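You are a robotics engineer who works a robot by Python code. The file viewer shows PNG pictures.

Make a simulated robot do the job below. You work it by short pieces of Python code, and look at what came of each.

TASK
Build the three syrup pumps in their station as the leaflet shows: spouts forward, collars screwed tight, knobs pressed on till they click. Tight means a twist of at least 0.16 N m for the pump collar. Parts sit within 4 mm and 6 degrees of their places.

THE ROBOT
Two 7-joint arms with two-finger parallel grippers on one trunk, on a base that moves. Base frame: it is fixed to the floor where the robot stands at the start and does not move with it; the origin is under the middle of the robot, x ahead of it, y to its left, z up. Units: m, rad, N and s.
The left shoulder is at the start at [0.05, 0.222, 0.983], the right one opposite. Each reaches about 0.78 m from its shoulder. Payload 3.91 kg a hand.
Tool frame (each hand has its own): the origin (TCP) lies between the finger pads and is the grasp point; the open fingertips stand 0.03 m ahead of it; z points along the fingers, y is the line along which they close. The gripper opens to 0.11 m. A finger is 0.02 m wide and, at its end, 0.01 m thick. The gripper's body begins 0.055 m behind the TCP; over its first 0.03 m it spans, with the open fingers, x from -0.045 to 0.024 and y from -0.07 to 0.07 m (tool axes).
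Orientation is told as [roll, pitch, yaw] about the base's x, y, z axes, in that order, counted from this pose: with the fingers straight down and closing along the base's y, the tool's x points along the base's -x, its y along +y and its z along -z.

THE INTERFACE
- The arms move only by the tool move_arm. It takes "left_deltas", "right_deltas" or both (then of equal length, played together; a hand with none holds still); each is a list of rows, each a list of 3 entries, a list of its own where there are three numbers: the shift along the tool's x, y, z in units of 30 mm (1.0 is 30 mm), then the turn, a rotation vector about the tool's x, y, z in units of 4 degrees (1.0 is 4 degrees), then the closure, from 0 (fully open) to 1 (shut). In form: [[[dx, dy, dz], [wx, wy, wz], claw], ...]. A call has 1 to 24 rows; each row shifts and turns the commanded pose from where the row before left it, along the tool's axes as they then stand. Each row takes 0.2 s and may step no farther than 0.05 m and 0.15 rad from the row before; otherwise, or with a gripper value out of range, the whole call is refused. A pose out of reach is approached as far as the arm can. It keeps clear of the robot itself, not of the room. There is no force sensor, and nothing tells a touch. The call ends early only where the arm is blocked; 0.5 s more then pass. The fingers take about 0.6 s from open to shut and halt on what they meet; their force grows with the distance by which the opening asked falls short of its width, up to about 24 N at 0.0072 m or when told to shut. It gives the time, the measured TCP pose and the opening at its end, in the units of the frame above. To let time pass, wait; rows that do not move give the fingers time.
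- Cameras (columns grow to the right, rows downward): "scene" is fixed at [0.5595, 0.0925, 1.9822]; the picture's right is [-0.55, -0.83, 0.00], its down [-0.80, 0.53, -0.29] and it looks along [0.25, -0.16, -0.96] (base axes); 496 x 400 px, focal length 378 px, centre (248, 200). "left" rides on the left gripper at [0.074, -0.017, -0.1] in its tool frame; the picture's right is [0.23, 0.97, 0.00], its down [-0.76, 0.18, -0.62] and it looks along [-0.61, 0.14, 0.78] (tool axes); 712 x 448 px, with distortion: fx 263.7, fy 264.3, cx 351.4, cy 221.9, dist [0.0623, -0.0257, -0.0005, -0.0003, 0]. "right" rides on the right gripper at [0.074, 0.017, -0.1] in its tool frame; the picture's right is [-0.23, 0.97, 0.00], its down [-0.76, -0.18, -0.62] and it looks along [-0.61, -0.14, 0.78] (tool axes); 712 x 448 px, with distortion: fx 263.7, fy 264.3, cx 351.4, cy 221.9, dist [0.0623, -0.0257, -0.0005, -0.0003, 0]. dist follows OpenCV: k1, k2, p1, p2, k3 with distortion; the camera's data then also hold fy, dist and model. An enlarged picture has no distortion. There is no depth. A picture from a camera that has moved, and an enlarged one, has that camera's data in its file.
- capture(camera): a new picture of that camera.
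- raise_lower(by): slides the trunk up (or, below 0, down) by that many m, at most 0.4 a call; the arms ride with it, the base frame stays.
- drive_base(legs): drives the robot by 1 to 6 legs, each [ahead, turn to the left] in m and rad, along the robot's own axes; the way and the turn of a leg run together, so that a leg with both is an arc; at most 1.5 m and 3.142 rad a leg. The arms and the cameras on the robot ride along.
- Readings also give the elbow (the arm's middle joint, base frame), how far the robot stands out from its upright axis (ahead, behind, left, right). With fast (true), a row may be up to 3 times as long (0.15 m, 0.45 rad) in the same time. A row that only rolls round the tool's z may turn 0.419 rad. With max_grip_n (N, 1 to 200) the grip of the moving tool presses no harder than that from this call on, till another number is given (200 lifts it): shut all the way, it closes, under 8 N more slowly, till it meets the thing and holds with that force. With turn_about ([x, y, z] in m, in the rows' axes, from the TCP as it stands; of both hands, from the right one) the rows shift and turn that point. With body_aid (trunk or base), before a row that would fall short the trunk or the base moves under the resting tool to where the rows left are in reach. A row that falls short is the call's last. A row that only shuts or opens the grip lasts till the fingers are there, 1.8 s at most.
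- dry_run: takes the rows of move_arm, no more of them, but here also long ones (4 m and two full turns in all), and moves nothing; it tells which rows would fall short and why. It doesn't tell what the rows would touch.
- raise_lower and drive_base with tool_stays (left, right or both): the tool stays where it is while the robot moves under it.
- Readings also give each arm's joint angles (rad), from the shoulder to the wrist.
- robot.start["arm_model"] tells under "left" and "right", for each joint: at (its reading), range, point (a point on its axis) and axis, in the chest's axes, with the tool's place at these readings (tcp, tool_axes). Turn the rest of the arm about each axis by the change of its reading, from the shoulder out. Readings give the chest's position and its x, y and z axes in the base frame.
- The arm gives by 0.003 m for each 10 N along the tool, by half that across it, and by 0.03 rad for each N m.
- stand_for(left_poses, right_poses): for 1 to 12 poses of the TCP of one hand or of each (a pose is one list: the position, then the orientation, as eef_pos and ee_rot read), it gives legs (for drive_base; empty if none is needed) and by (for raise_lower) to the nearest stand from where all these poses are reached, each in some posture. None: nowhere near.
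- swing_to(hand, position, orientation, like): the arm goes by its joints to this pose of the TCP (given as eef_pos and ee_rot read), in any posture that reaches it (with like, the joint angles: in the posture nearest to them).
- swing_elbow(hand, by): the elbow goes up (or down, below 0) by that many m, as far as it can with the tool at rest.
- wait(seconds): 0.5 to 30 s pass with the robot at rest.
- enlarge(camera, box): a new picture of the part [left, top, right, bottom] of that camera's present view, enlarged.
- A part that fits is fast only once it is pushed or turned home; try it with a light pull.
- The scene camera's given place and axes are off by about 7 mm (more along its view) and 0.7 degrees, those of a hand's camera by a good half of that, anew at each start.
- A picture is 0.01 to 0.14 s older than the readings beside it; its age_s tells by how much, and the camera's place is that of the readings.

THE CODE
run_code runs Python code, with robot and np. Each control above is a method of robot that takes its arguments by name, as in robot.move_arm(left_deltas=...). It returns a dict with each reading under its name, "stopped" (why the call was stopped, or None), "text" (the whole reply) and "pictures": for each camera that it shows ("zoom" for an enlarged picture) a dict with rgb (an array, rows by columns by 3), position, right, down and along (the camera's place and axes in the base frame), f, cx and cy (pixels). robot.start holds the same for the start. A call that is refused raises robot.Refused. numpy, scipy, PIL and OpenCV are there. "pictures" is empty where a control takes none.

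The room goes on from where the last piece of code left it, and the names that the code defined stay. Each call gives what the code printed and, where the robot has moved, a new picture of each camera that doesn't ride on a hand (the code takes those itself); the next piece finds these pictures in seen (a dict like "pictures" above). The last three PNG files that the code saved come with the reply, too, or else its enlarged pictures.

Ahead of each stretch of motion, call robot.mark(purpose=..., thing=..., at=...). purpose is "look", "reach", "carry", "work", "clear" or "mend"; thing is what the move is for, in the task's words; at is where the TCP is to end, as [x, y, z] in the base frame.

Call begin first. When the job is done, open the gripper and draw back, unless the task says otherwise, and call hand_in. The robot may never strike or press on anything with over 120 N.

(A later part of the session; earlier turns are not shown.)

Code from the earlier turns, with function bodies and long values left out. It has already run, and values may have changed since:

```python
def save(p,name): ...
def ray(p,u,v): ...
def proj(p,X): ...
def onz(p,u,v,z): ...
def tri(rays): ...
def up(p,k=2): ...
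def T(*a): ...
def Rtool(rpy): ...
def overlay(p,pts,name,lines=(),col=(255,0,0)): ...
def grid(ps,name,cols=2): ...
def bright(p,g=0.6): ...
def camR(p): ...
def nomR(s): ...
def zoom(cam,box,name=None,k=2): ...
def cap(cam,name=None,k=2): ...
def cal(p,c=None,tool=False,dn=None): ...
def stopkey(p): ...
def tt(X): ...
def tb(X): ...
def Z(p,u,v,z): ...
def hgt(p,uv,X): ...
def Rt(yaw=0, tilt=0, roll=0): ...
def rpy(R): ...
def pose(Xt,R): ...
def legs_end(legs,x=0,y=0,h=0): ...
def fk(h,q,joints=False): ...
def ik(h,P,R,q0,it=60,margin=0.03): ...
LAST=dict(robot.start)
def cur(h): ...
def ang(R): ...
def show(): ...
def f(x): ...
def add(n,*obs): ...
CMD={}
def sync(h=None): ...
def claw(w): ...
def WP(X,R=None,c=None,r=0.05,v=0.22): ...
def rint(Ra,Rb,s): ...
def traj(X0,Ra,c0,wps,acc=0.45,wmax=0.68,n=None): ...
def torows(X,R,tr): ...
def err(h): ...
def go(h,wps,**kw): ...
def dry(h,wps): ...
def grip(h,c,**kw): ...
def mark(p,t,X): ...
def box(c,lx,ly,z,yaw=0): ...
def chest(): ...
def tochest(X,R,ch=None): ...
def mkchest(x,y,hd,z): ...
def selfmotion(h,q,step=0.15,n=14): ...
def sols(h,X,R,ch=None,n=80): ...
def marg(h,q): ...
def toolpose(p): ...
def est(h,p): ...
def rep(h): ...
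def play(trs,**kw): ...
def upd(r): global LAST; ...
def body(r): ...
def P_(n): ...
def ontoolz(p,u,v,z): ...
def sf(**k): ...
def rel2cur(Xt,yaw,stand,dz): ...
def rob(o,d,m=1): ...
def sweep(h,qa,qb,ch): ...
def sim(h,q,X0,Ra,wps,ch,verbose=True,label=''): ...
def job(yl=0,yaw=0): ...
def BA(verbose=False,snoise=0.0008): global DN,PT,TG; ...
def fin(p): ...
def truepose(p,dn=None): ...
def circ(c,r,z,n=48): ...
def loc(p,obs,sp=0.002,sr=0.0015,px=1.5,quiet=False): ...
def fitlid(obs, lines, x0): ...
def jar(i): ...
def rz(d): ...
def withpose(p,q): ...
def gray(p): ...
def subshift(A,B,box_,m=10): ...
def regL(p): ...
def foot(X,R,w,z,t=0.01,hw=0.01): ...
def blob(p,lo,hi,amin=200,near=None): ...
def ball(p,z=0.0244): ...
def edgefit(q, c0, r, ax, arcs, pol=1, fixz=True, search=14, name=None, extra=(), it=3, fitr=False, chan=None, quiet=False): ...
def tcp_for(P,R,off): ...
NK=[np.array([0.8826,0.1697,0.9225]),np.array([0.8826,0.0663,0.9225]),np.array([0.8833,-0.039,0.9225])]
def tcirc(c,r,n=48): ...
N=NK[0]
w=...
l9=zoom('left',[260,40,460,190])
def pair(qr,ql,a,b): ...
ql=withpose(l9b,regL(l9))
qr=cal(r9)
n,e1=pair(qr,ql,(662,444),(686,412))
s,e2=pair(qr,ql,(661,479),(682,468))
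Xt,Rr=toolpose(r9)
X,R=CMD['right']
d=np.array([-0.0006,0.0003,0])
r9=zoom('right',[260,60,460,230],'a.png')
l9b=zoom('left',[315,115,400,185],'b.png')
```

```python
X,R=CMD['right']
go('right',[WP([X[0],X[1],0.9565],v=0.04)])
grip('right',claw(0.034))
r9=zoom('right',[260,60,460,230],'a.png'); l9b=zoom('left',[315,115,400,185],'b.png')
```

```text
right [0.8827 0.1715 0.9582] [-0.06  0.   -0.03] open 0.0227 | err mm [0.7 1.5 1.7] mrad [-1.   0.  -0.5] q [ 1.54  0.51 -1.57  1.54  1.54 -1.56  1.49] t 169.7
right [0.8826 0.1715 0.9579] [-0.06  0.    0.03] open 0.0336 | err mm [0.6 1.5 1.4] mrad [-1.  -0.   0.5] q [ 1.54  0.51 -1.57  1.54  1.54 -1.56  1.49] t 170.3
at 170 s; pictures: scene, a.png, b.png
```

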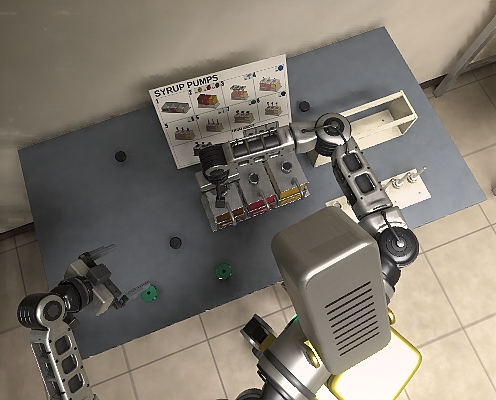

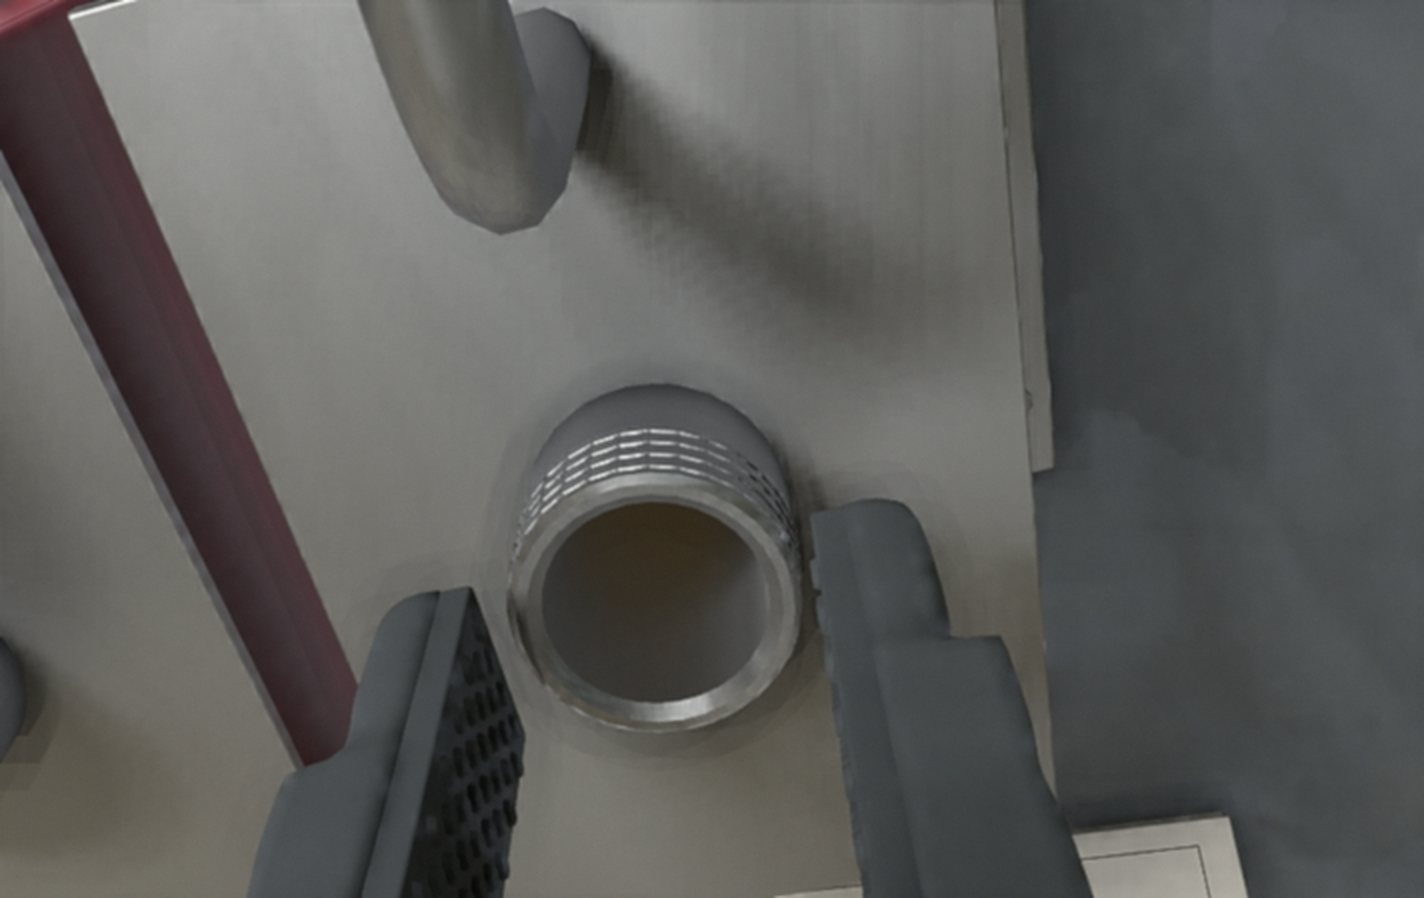

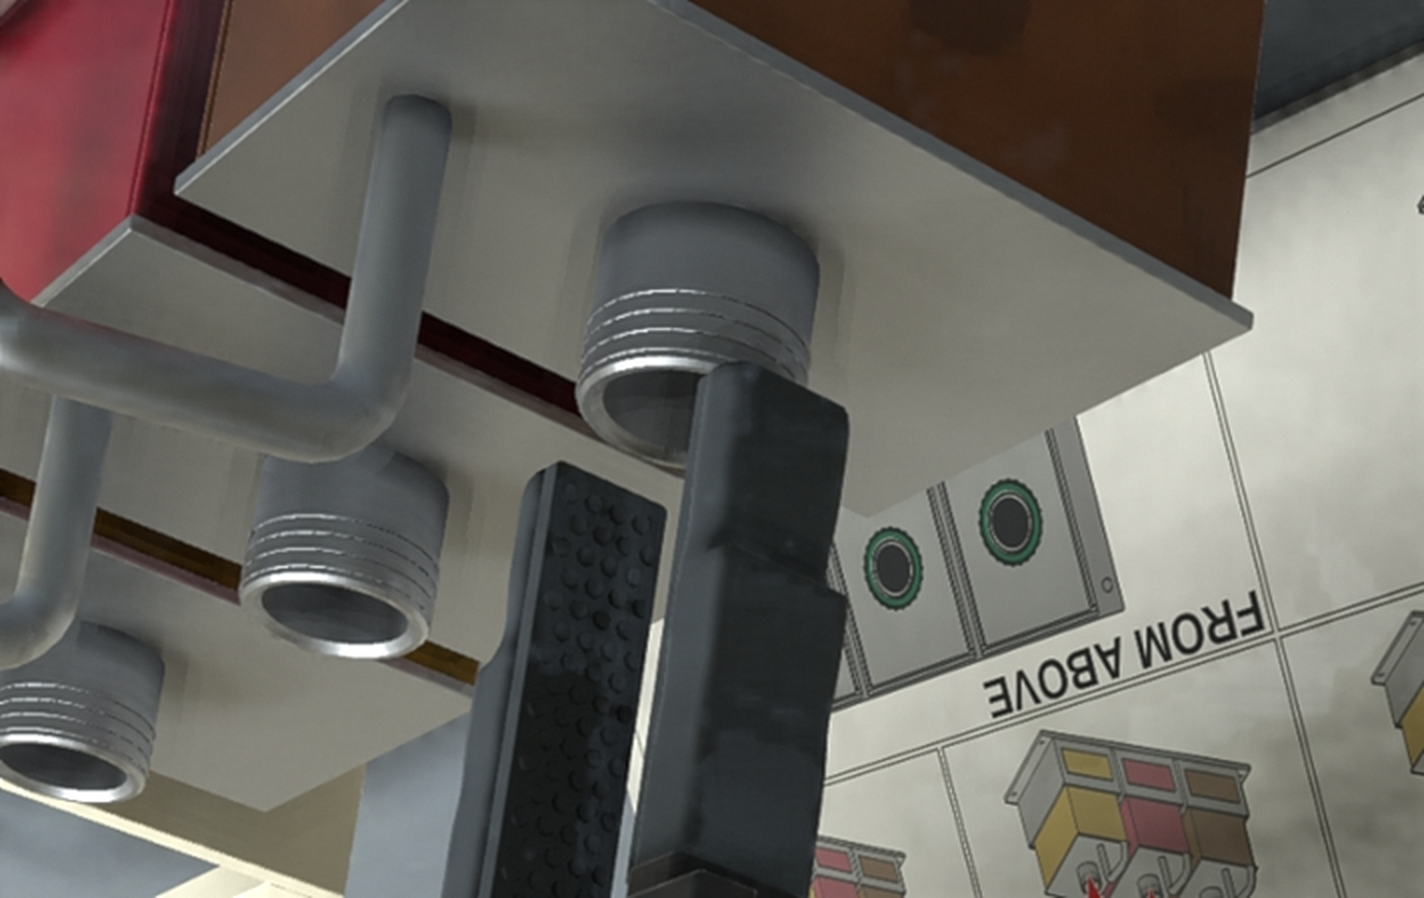

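```python
import inspect
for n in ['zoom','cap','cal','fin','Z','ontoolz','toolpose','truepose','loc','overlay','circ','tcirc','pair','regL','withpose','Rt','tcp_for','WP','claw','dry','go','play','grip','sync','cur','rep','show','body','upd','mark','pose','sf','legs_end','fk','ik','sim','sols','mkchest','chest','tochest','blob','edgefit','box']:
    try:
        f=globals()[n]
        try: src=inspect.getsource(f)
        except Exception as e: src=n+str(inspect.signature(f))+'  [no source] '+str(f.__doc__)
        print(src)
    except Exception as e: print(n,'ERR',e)
show()
```

```text
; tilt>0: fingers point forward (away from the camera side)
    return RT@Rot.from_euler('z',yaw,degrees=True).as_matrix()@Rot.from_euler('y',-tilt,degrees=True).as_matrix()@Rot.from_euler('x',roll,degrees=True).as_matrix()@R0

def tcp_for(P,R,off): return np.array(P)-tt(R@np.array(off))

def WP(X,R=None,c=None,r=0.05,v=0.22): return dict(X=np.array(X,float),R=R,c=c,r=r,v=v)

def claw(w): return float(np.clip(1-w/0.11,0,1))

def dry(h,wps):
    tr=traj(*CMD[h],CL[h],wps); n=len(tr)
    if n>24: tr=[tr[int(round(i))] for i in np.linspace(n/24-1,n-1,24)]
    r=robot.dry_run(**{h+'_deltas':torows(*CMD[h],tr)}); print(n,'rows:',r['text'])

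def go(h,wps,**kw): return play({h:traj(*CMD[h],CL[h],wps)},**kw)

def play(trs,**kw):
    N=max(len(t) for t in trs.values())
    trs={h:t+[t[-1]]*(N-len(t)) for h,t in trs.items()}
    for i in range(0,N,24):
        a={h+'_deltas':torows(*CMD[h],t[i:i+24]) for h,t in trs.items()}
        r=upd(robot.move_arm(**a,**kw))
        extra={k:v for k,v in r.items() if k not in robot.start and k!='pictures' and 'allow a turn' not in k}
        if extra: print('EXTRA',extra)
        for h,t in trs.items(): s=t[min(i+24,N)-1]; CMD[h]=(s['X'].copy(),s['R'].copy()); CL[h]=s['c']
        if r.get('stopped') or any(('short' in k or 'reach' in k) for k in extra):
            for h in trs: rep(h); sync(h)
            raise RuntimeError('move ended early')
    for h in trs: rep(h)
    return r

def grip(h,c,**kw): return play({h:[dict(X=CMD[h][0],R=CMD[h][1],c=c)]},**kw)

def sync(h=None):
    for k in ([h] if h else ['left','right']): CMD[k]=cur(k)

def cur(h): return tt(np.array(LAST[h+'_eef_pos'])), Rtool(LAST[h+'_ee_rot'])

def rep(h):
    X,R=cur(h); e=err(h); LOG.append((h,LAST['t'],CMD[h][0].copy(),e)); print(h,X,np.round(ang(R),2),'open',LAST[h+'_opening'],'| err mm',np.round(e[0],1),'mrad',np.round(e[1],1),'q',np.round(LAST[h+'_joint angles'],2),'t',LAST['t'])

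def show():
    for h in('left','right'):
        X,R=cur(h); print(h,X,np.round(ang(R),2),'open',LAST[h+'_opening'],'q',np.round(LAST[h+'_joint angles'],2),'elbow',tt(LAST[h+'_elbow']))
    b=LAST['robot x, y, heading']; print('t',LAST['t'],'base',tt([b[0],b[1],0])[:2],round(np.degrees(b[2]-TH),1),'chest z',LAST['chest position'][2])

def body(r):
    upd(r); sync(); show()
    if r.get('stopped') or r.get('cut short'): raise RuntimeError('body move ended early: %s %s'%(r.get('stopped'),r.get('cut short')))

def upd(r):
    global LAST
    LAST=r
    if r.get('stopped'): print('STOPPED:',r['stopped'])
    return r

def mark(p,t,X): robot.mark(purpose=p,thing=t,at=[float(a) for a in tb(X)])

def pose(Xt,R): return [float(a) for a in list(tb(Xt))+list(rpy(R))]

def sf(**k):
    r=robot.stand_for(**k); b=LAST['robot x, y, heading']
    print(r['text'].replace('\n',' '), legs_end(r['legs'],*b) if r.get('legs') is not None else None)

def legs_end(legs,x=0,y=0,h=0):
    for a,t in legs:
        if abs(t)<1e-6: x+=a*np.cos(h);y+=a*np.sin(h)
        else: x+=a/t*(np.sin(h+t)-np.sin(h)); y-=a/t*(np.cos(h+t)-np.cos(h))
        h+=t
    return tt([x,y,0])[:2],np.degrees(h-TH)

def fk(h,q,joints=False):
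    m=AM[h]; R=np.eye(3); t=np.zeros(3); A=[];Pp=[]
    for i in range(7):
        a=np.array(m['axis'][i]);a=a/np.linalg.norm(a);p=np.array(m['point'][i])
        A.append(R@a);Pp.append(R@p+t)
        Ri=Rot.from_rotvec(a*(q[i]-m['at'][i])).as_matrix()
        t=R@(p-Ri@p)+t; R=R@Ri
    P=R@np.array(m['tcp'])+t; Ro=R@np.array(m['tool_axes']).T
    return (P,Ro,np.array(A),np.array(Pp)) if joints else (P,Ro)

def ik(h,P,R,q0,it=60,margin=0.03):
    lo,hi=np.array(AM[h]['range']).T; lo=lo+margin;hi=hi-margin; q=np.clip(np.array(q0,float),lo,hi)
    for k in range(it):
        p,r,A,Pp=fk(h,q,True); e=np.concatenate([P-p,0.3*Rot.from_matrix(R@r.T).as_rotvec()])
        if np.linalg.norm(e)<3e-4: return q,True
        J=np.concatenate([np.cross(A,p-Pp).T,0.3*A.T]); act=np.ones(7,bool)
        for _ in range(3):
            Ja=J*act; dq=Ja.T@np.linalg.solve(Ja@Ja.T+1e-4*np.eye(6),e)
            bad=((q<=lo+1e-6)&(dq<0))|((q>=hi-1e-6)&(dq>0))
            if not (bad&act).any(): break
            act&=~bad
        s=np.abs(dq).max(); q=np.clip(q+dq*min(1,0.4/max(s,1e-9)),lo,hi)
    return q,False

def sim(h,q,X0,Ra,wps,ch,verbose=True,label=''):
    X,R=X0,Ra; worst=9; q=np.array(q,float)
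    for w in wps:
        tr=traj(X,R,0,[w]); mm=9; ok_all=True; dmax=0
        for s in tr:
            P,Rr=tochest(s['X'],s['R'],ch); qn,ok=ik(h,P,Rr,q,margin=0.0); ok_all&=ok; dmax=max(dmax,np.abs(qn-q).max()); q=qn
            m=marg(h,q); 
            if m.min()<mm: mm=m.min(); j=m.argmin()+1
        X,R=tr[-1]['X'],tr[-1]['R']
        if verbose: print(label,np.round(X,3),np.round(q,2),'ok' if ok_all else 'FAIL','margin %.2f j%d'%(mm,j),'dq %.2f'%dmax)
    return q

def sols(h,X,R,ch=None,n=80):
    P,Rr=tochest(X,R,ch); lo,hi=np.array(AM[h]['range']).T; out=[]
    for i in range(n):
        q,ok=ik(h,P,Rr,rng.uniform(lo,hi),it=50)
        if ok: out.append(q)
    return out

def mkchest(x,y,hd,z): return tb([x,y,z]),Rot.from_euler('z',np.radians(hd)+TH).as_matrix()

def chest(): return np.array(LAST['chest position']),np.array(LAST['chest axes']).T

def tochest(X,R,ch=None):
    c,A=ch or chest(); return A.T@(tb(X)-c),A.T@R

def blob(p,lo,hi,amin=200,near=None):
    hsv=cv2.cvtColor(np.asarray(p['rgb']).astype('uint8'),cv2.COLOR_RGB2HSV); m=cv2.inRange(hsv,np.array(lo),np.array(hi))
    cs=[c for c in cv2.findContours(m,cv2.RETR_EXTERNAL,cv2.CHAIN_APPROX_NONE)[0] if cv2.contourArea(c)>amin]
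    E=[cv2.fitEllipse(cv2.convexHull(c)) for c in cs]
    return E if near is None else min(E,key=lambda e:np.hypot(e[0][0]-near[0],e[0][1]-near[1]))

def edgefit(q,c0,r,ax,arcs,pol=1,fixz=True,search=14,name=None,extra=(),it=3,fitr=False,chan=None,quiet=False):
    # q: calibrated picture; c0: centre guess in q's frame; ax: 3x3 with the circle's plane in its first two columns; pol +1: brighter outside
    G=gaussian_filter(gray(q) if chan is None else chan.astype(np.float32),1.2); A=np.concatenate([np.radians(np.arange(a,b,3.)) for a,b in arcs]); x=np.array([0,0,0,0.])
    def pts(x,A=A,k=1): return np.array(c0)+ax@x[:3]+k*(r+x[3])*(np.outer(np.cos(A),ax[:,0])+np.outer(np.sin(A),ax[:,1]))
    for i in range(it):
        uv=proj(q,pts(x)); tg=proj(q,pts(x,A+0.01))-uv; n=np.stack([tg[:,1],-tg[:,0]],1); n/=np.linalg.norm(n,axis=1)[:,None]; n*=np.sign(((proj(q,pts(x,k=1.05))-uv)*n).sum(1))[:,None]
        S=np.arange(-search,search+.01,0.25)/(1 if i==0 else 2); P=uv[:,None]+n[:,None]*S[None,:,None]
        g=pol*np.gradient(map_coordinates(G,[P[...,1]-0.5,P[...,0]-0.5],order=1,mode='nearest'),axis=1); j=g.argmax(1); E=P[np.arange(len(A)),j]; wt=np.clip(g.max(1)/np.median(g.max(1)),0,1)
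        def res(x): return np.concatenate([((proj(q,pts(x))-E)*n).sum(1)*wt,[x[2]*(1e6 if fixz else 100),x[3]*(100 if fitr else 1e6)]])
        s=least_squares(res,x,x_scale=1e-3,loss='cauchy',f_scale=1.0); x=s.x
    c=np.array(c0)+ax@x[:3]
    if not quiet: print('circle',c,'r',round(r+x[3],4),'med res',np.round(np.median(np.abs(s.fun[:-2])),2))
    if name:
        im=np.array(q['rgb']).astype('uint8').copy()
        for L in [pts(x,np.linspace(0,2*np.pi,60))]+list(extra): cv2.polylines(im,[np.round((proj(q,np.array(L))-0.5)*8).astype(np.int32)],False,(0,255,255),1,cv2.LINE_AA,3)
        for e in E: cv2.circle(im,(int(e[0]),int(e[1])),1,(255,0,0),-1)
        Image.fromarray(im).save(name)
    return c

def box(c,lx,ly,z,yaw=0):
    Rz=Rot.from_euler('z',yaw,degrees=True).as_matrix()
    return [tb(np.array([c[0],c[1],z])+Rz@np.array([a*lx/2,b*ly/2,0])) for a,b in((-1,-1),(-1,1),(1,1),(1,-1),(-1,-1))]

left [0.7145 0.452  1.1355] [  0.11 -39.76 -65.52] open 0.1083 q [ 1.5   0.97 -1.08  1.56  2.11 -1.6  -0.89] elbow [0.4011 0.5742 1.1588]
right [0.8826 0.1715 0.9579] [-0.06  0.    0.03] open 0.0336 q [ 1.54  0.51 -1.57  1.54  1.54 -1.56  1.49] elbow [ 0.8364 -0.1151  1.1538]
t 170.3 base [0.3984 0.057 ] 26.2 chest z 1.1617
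at 170 s; pictures: none, as the robot has not moved
```

```python
S2=np.array([0.7373,-0.2287]); S3=np.array([0.7376,-0.2845])
R_=Rt(0)
w=[WP([0.882,0.168,1.02],R_,r=0.03),WP([0.87,-0.04,1.025],R_,r=0.08),WP([0.80,-0.19,0.97],R_,r=0.06),WP([S2[0],S2[1],0.89],R_,r=0.02),WP([S2[0],S2[1],0.86],R_,v=0.1)]
q=sim('right',LAST['right_joint angles'],*CMD['right'],w,None)
dry('right',w)
p=zoom('scene',[170,110,370,270],'a.png',k=1)
print(p['rgb'].shape)
```

```text
[0.882 0.168 1.02 ] [ 1.64  0.52 -1.51  1.54  1.63 -1.66  1.49] ok margin 0.34 j6 dq 0.04
 [ 0.87  -0.04   1.025] [ 1.65  1.21 -1.48  2.03  1.67 -1.71  1.29] ok margin 0.30 j6 dq 0.14
 [ 0.8  -0.19  0.97] [ 1.55  1.86 -1.56  2.33  1.57 -1.56  0.93] ok margin 0.19 j4 dq 0.16
 [ 0.737 -0.229  0.89 ] [ 1.42  2.1  -1.85  2.44  1.3  -1.25  0.83] ok margin 0.08 j4 dq 0.10
 [ 0.737 -0.229  0.86 ] [ 1.4   2.04 -1.96  2.39  1.2  -1.15  0.88] ok margin 0.09 j4 dq 0.05
15 rows: every row is in reach
(400, 496, 3)
at 170 s; pictures: scene, a.png
```

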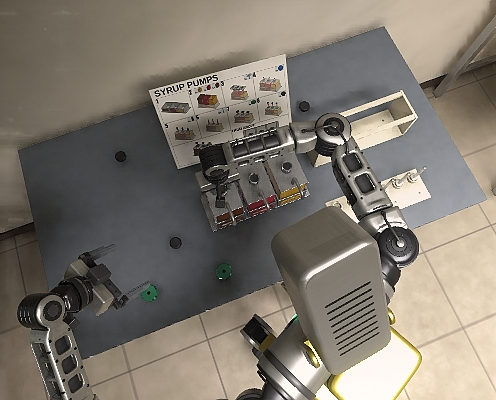

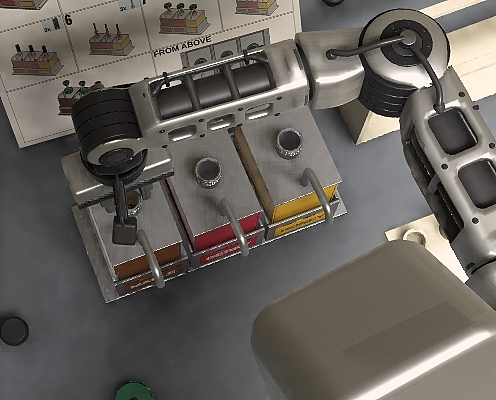

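```python
mark('reach','spring 2',[S2[0],S2[1],0.834])
go('right',w)
pr=zoom('right',[260,60,460,230],'a.png')
q=cal(pr)
overlay(q,[tb([S2[0],S2[1],0.822])],'a.png',[circ(S2,0.0115,0.822),circ(S3,0.0115,0.822)])
pc=cap('right','b.png')
```

```text
right [ 0.7365 -0.2287  0.8598] [-0.06  0.   -0.03] open 0.0336 | err mm [-0.8  0.  -0.2] mrad [-1.   0.  -0.5] q [ 1.39  2.04 -1.95  2.4   1.21 -1.16  0.88] t 173.9
at 174 s; pictures: scene, a.png, b.png
```

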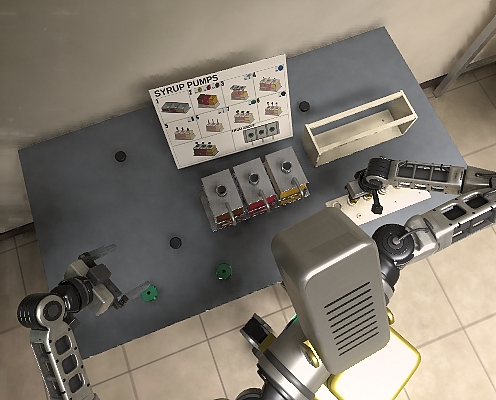

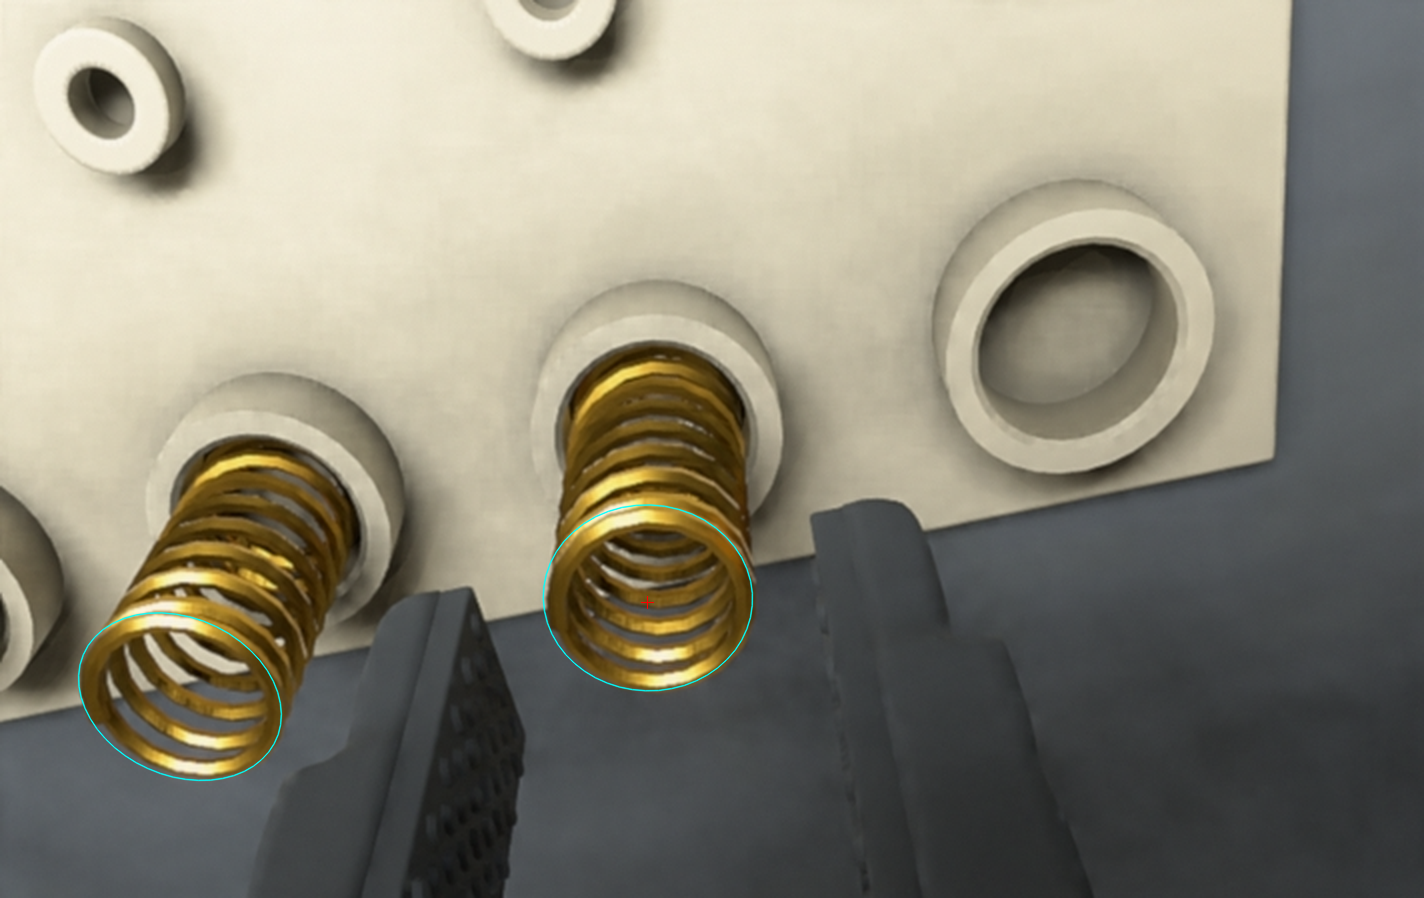

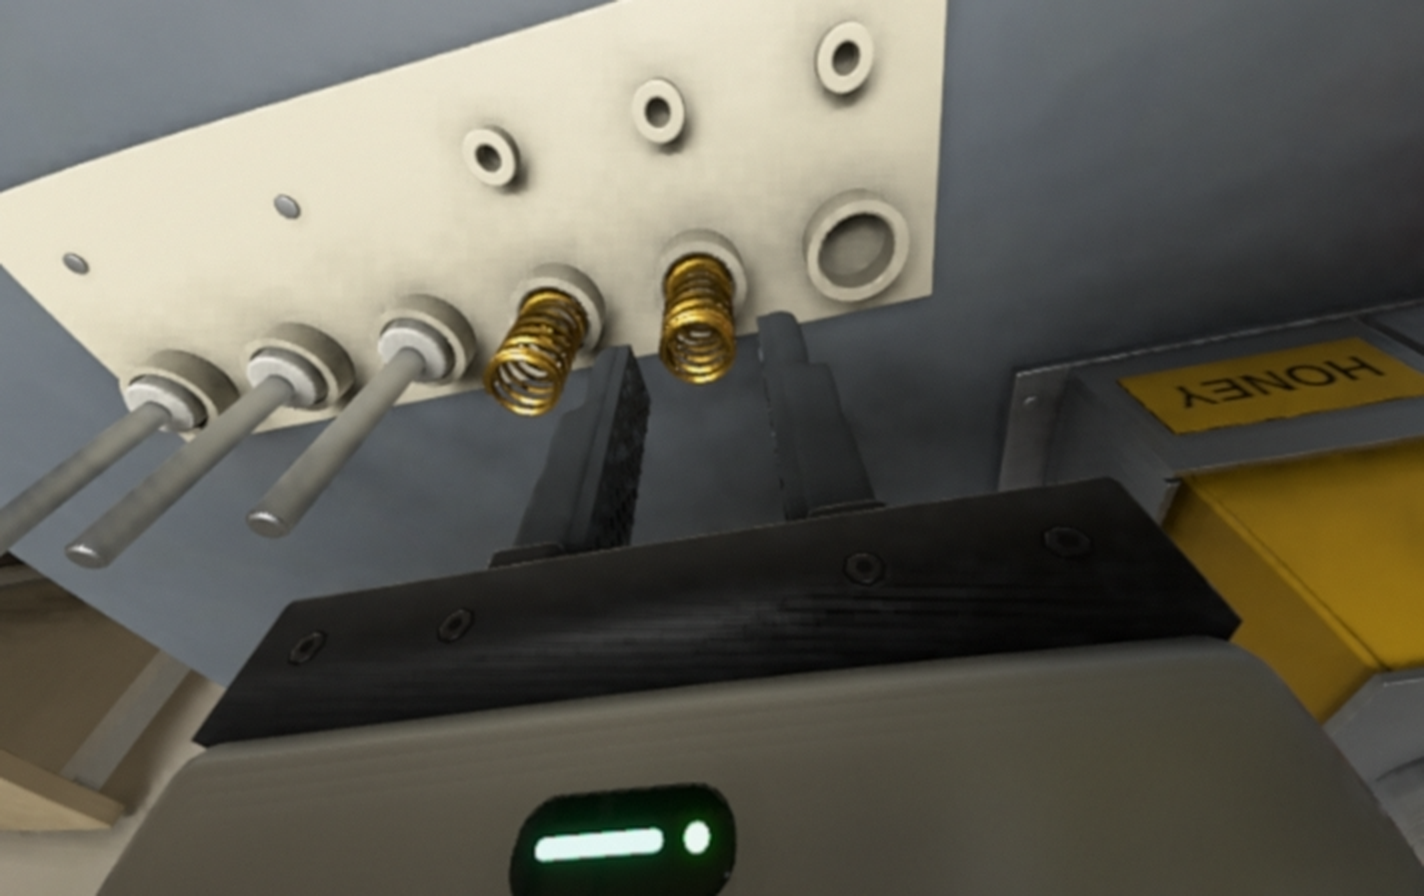

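```python
print(ontoolz(pr,648,599,0.038))
go('right',[WP([S2[0]+0.0003,S2[1],0.834],R_,v=0.08)])
grip('right',1.0,max_grip_n=14)
pr=zoom('right',[260,60,460,230],'a.png')
```

```text
[-0.0004 -0.0014  0.038 ]
right [ 0.739  -0.2293  0.8325] [-0.17  0.11  0.03] open 0.0336 | err mm [ 1.4 -0.6 -1.5] mrad [-3.   2.   0.5] q [ 1.37  1.98 -2.03  2.35  1.14 -1.07  0.93] t 174.9
right [ 0.739  -0.2294  0.8326] [-0.17  0.11  0.03] open 0.0226 | err mm [ 1.4 -0.7 -1.4] mrad [-3.   2.   0.5] q [ 1.37  1.98 -2.03  2.35  1.14 -1.07  0.93] t 176.0
at 176 s; pictures: scene, a.png
```

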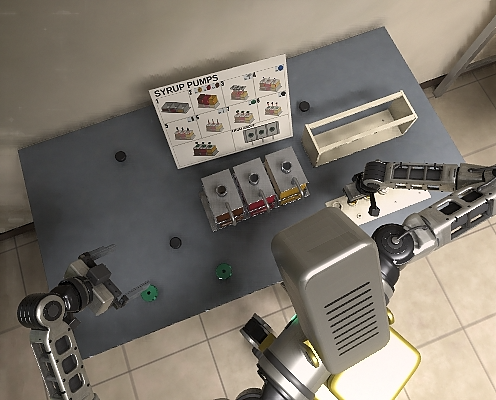

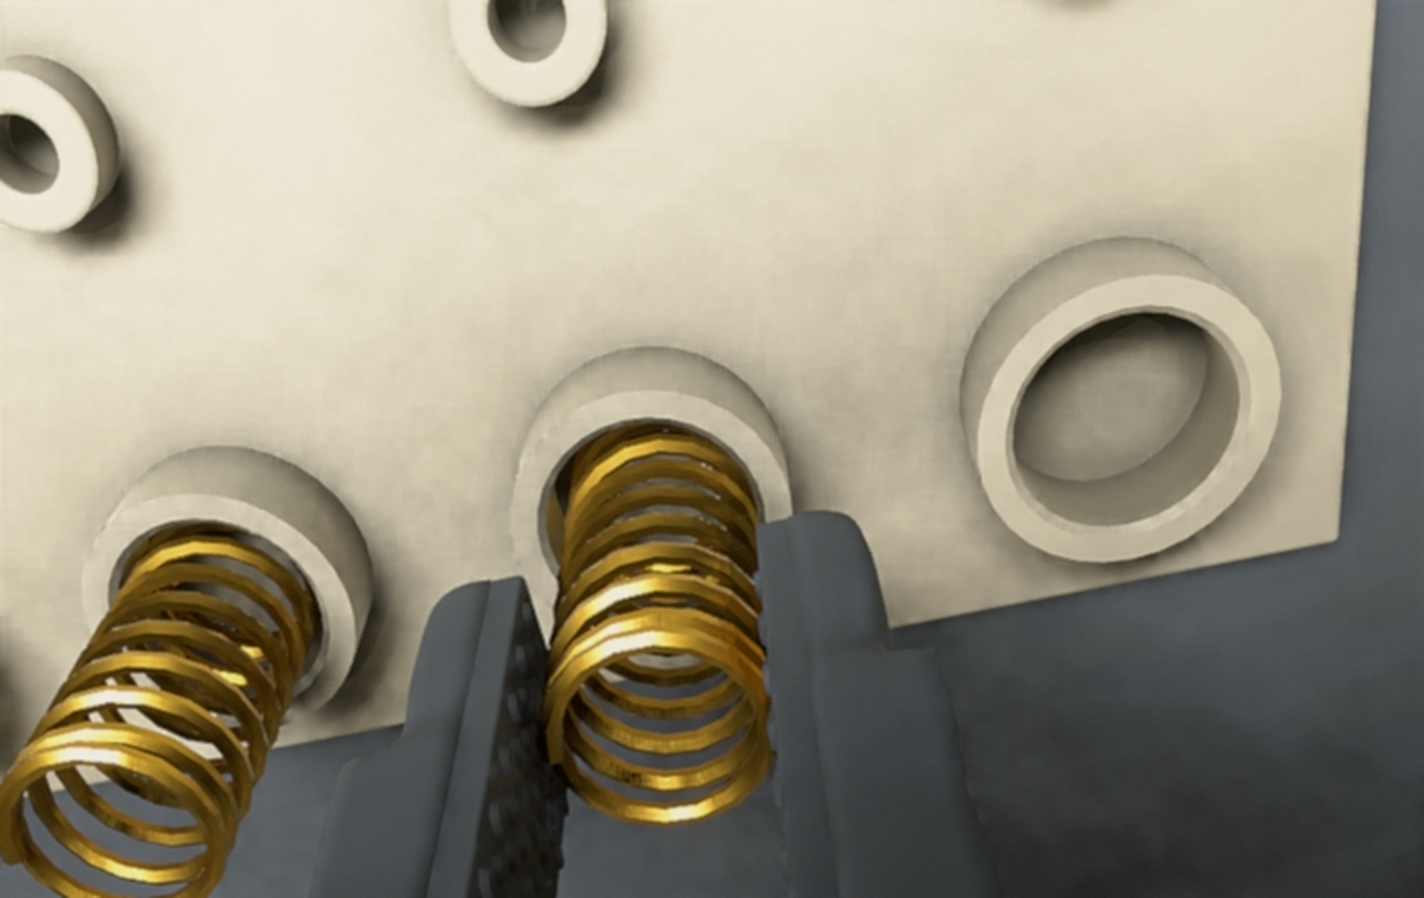

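```python
N=NK[1]
mark('carry','spring 2',[N[0],N[1],0.9565])
w=[WP([S2[0]+0.0003,S2[1],0.858],R_,r=0.008,v=0.08),WP([0.84,-0.16,1.0],R_,r=0.06),WP([0.89,-0.04,1.03],R_,r=0.04),WP([N[0],N[1],1.03],R_,r=0.02),WP([N[0],N[1],1.0],R_,v=0.08)]
go('right',w)
pr=zoom('right',[260,60,460,230],'a.png')
pl0=zoom('left',[260,40,460,190]); QL=regL(pl0)
print(proj(QL,tb([N[0],N[1],0.9225])))
save(pl0,'b.png')
```

```text
right [0.8838 0.067  1.0014] [-0.17  0.11  0.03] open 0.0226 | err mm [1.2 0.7 1.4] mrad [-3.   2.   0.5] q [ 1.63  0.85 -1.55  1.82  1.62 -1.63  1.43] t 179.2
left shift px [-0.16 -0.44  0.98]
[[517.5039 731.6193]]
at 179 s; pictures: scene, a.png, b.png
```

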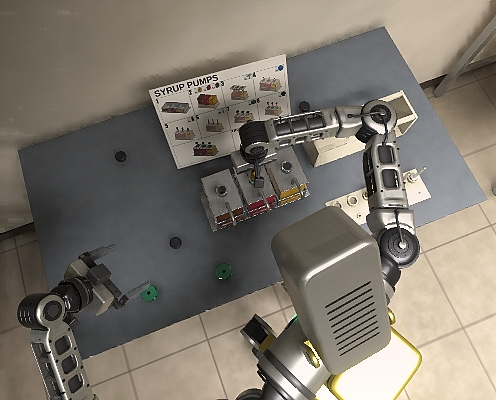

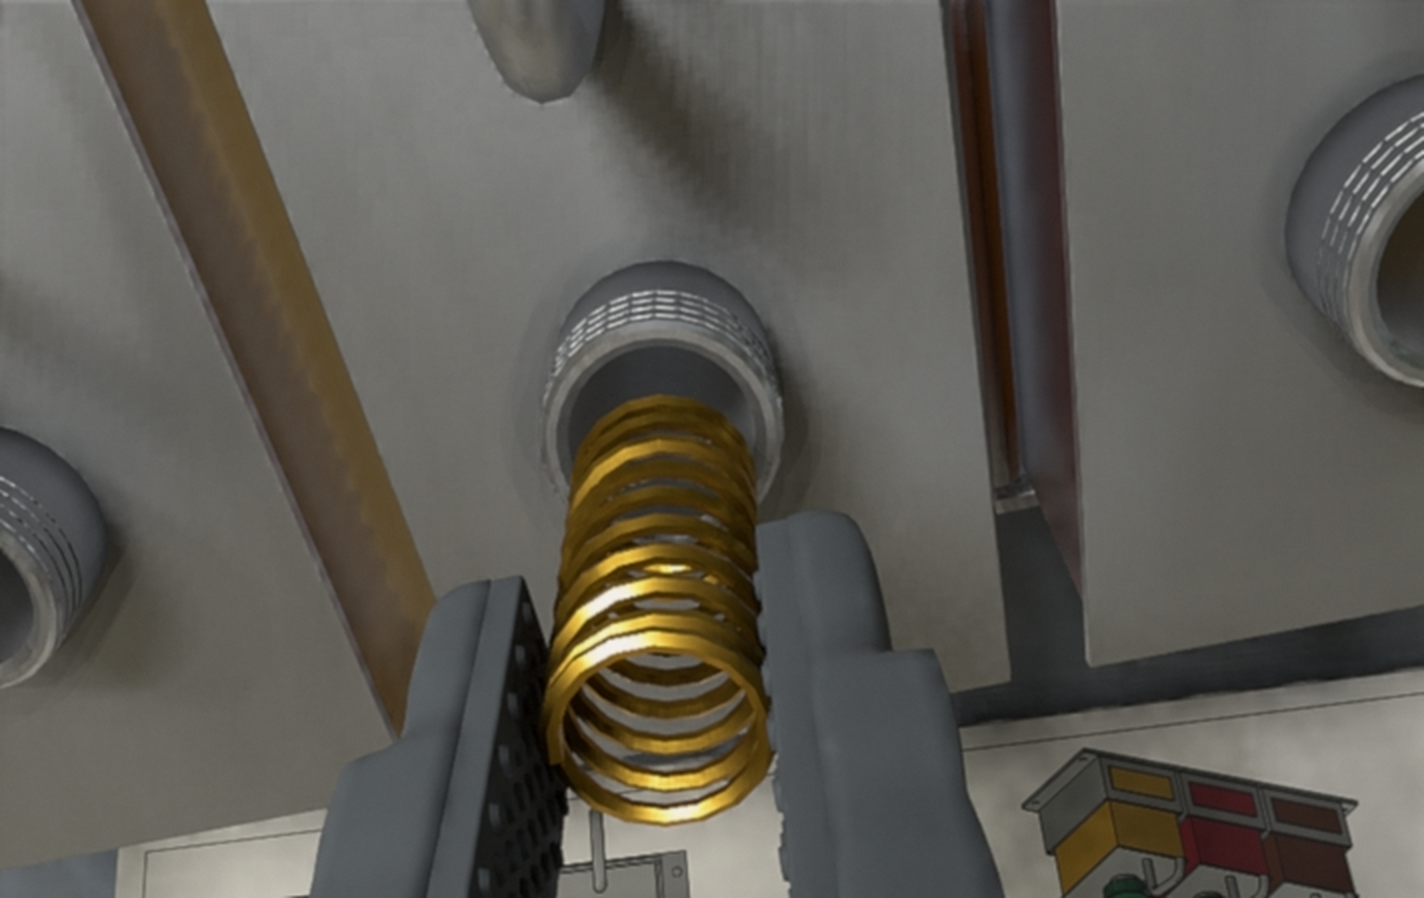

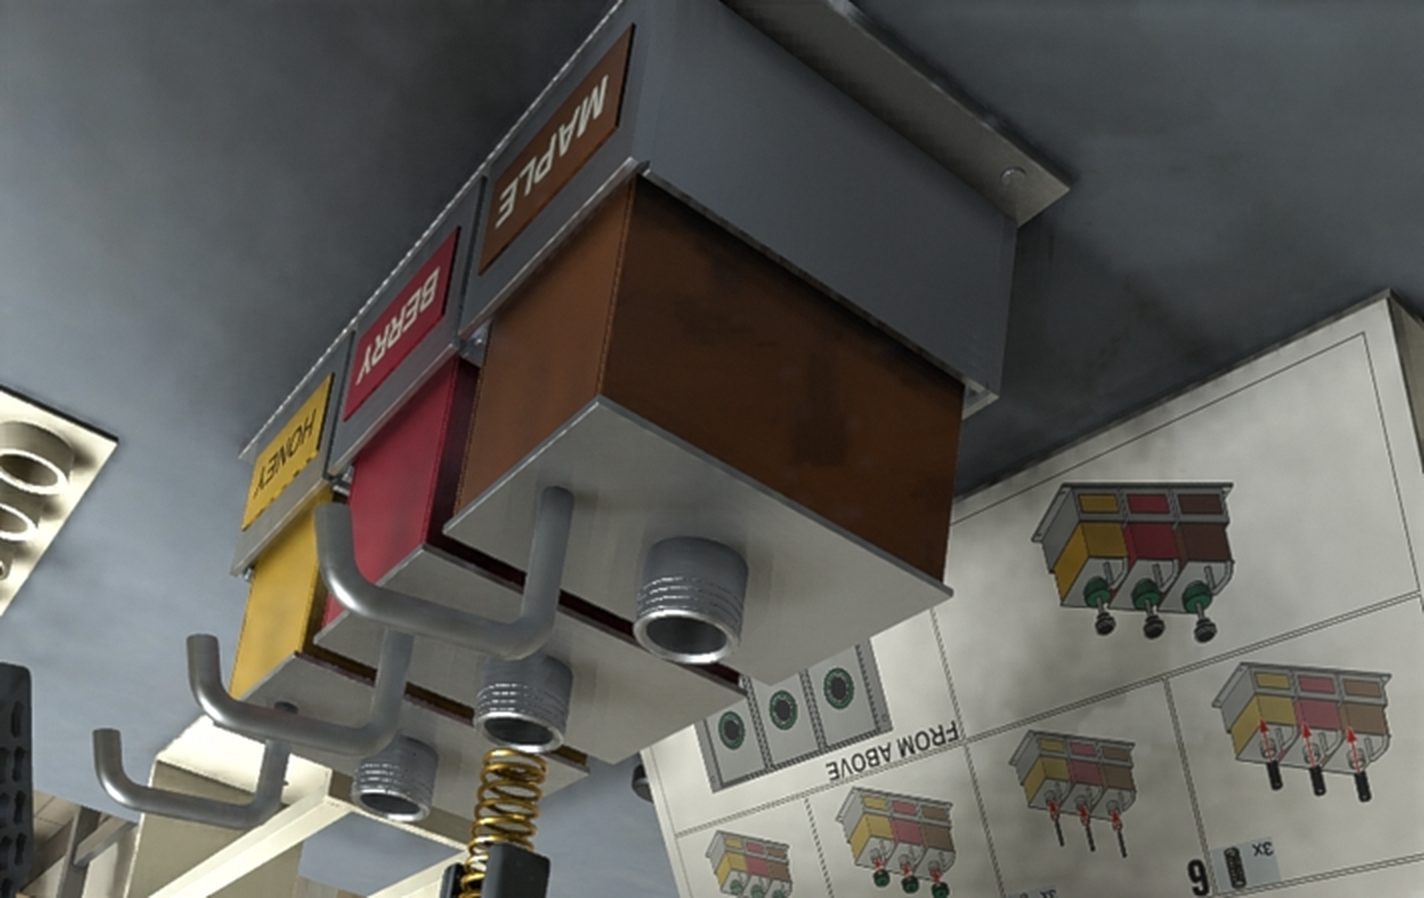

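```python
def neckfit(pr,ztool,c0=(0,0),name=None,arcs=((-80,80),)):
    q=cal(pr,tool=True)
    return edgefit(q,[c0[0],c0[1],ztool],0.0125,np.eye(3),arcs,pol=1,name=name,search=10)
qr=cal(pr)
pd=withpose(zoom('left',[300,120,375,180]),QL)
overlay(pd,[],'b.png',[circ(N,0.016,0.9225),circ(N,0.0125,0.9225),circ(N,0.0115,0.932)])
c=neckfit(pr,0.0785,(0.001,0),name='a.png')
print('spring end',ontoolz(pr,663,478,0.0695),'top',ontoolz(pr,658,727,0.0105))
```

```text
circle [ 0.0014 -0.0006  0.0785] r 0.0125 med res 0.81
spring end [-0.0008 -0.      0.0695] top [0.0009 0.0003 0.0105]
at 179 s; pictures: b.png, a.png
```

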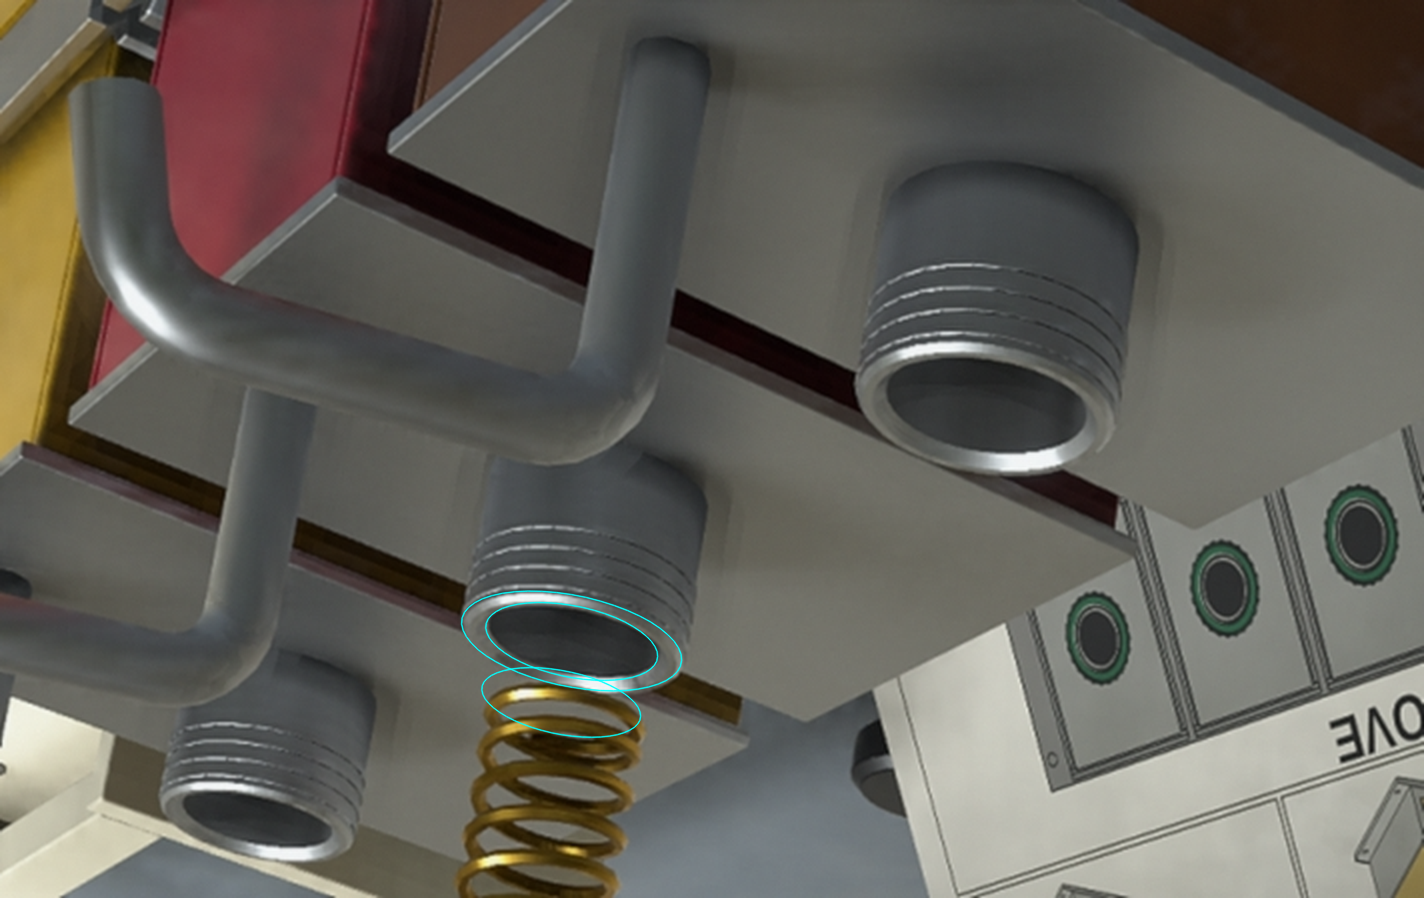

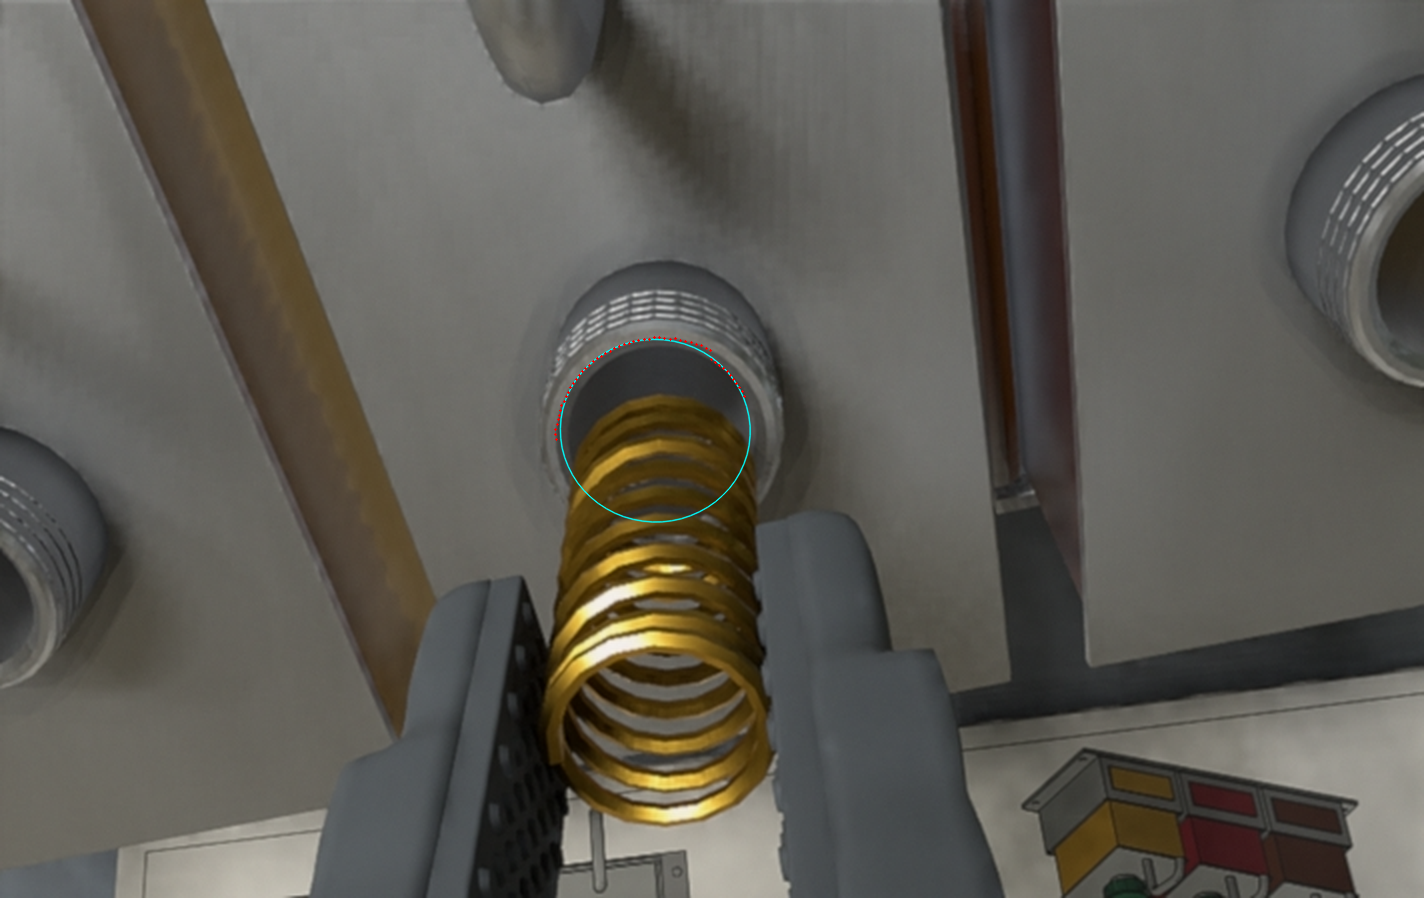

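```python
print(ontoolz(pr,662,439,0.079),ontoolz(pr,663,478,0.0675))
go('right',[WP([N[0]-0.0002,N[1],0.983],R_,v=0.03,r=0.002),WP([N[0],N[1],0.9565],R_,v=0.05)])
pr=zoom('right',[260,60,460,230],'a.png')
pd=zoom('left',[300,120,375,180],'b.png')
```

```text
[0.0004 0.     0.079 ] [0.0001 0.0002 0.0675]
right [0.8823 0.068  0.9585] [-0.17  0.    0.03] open 0.0226 | err mm [-0.3  1.7  2. ] mrad [-3.  -0.   0.5] q [ 1.54  0.85 -1.58  1.82  1.54 -1.55  1.43] t 180.8
at 181 s; pictures: scene, a.png, b.png
```

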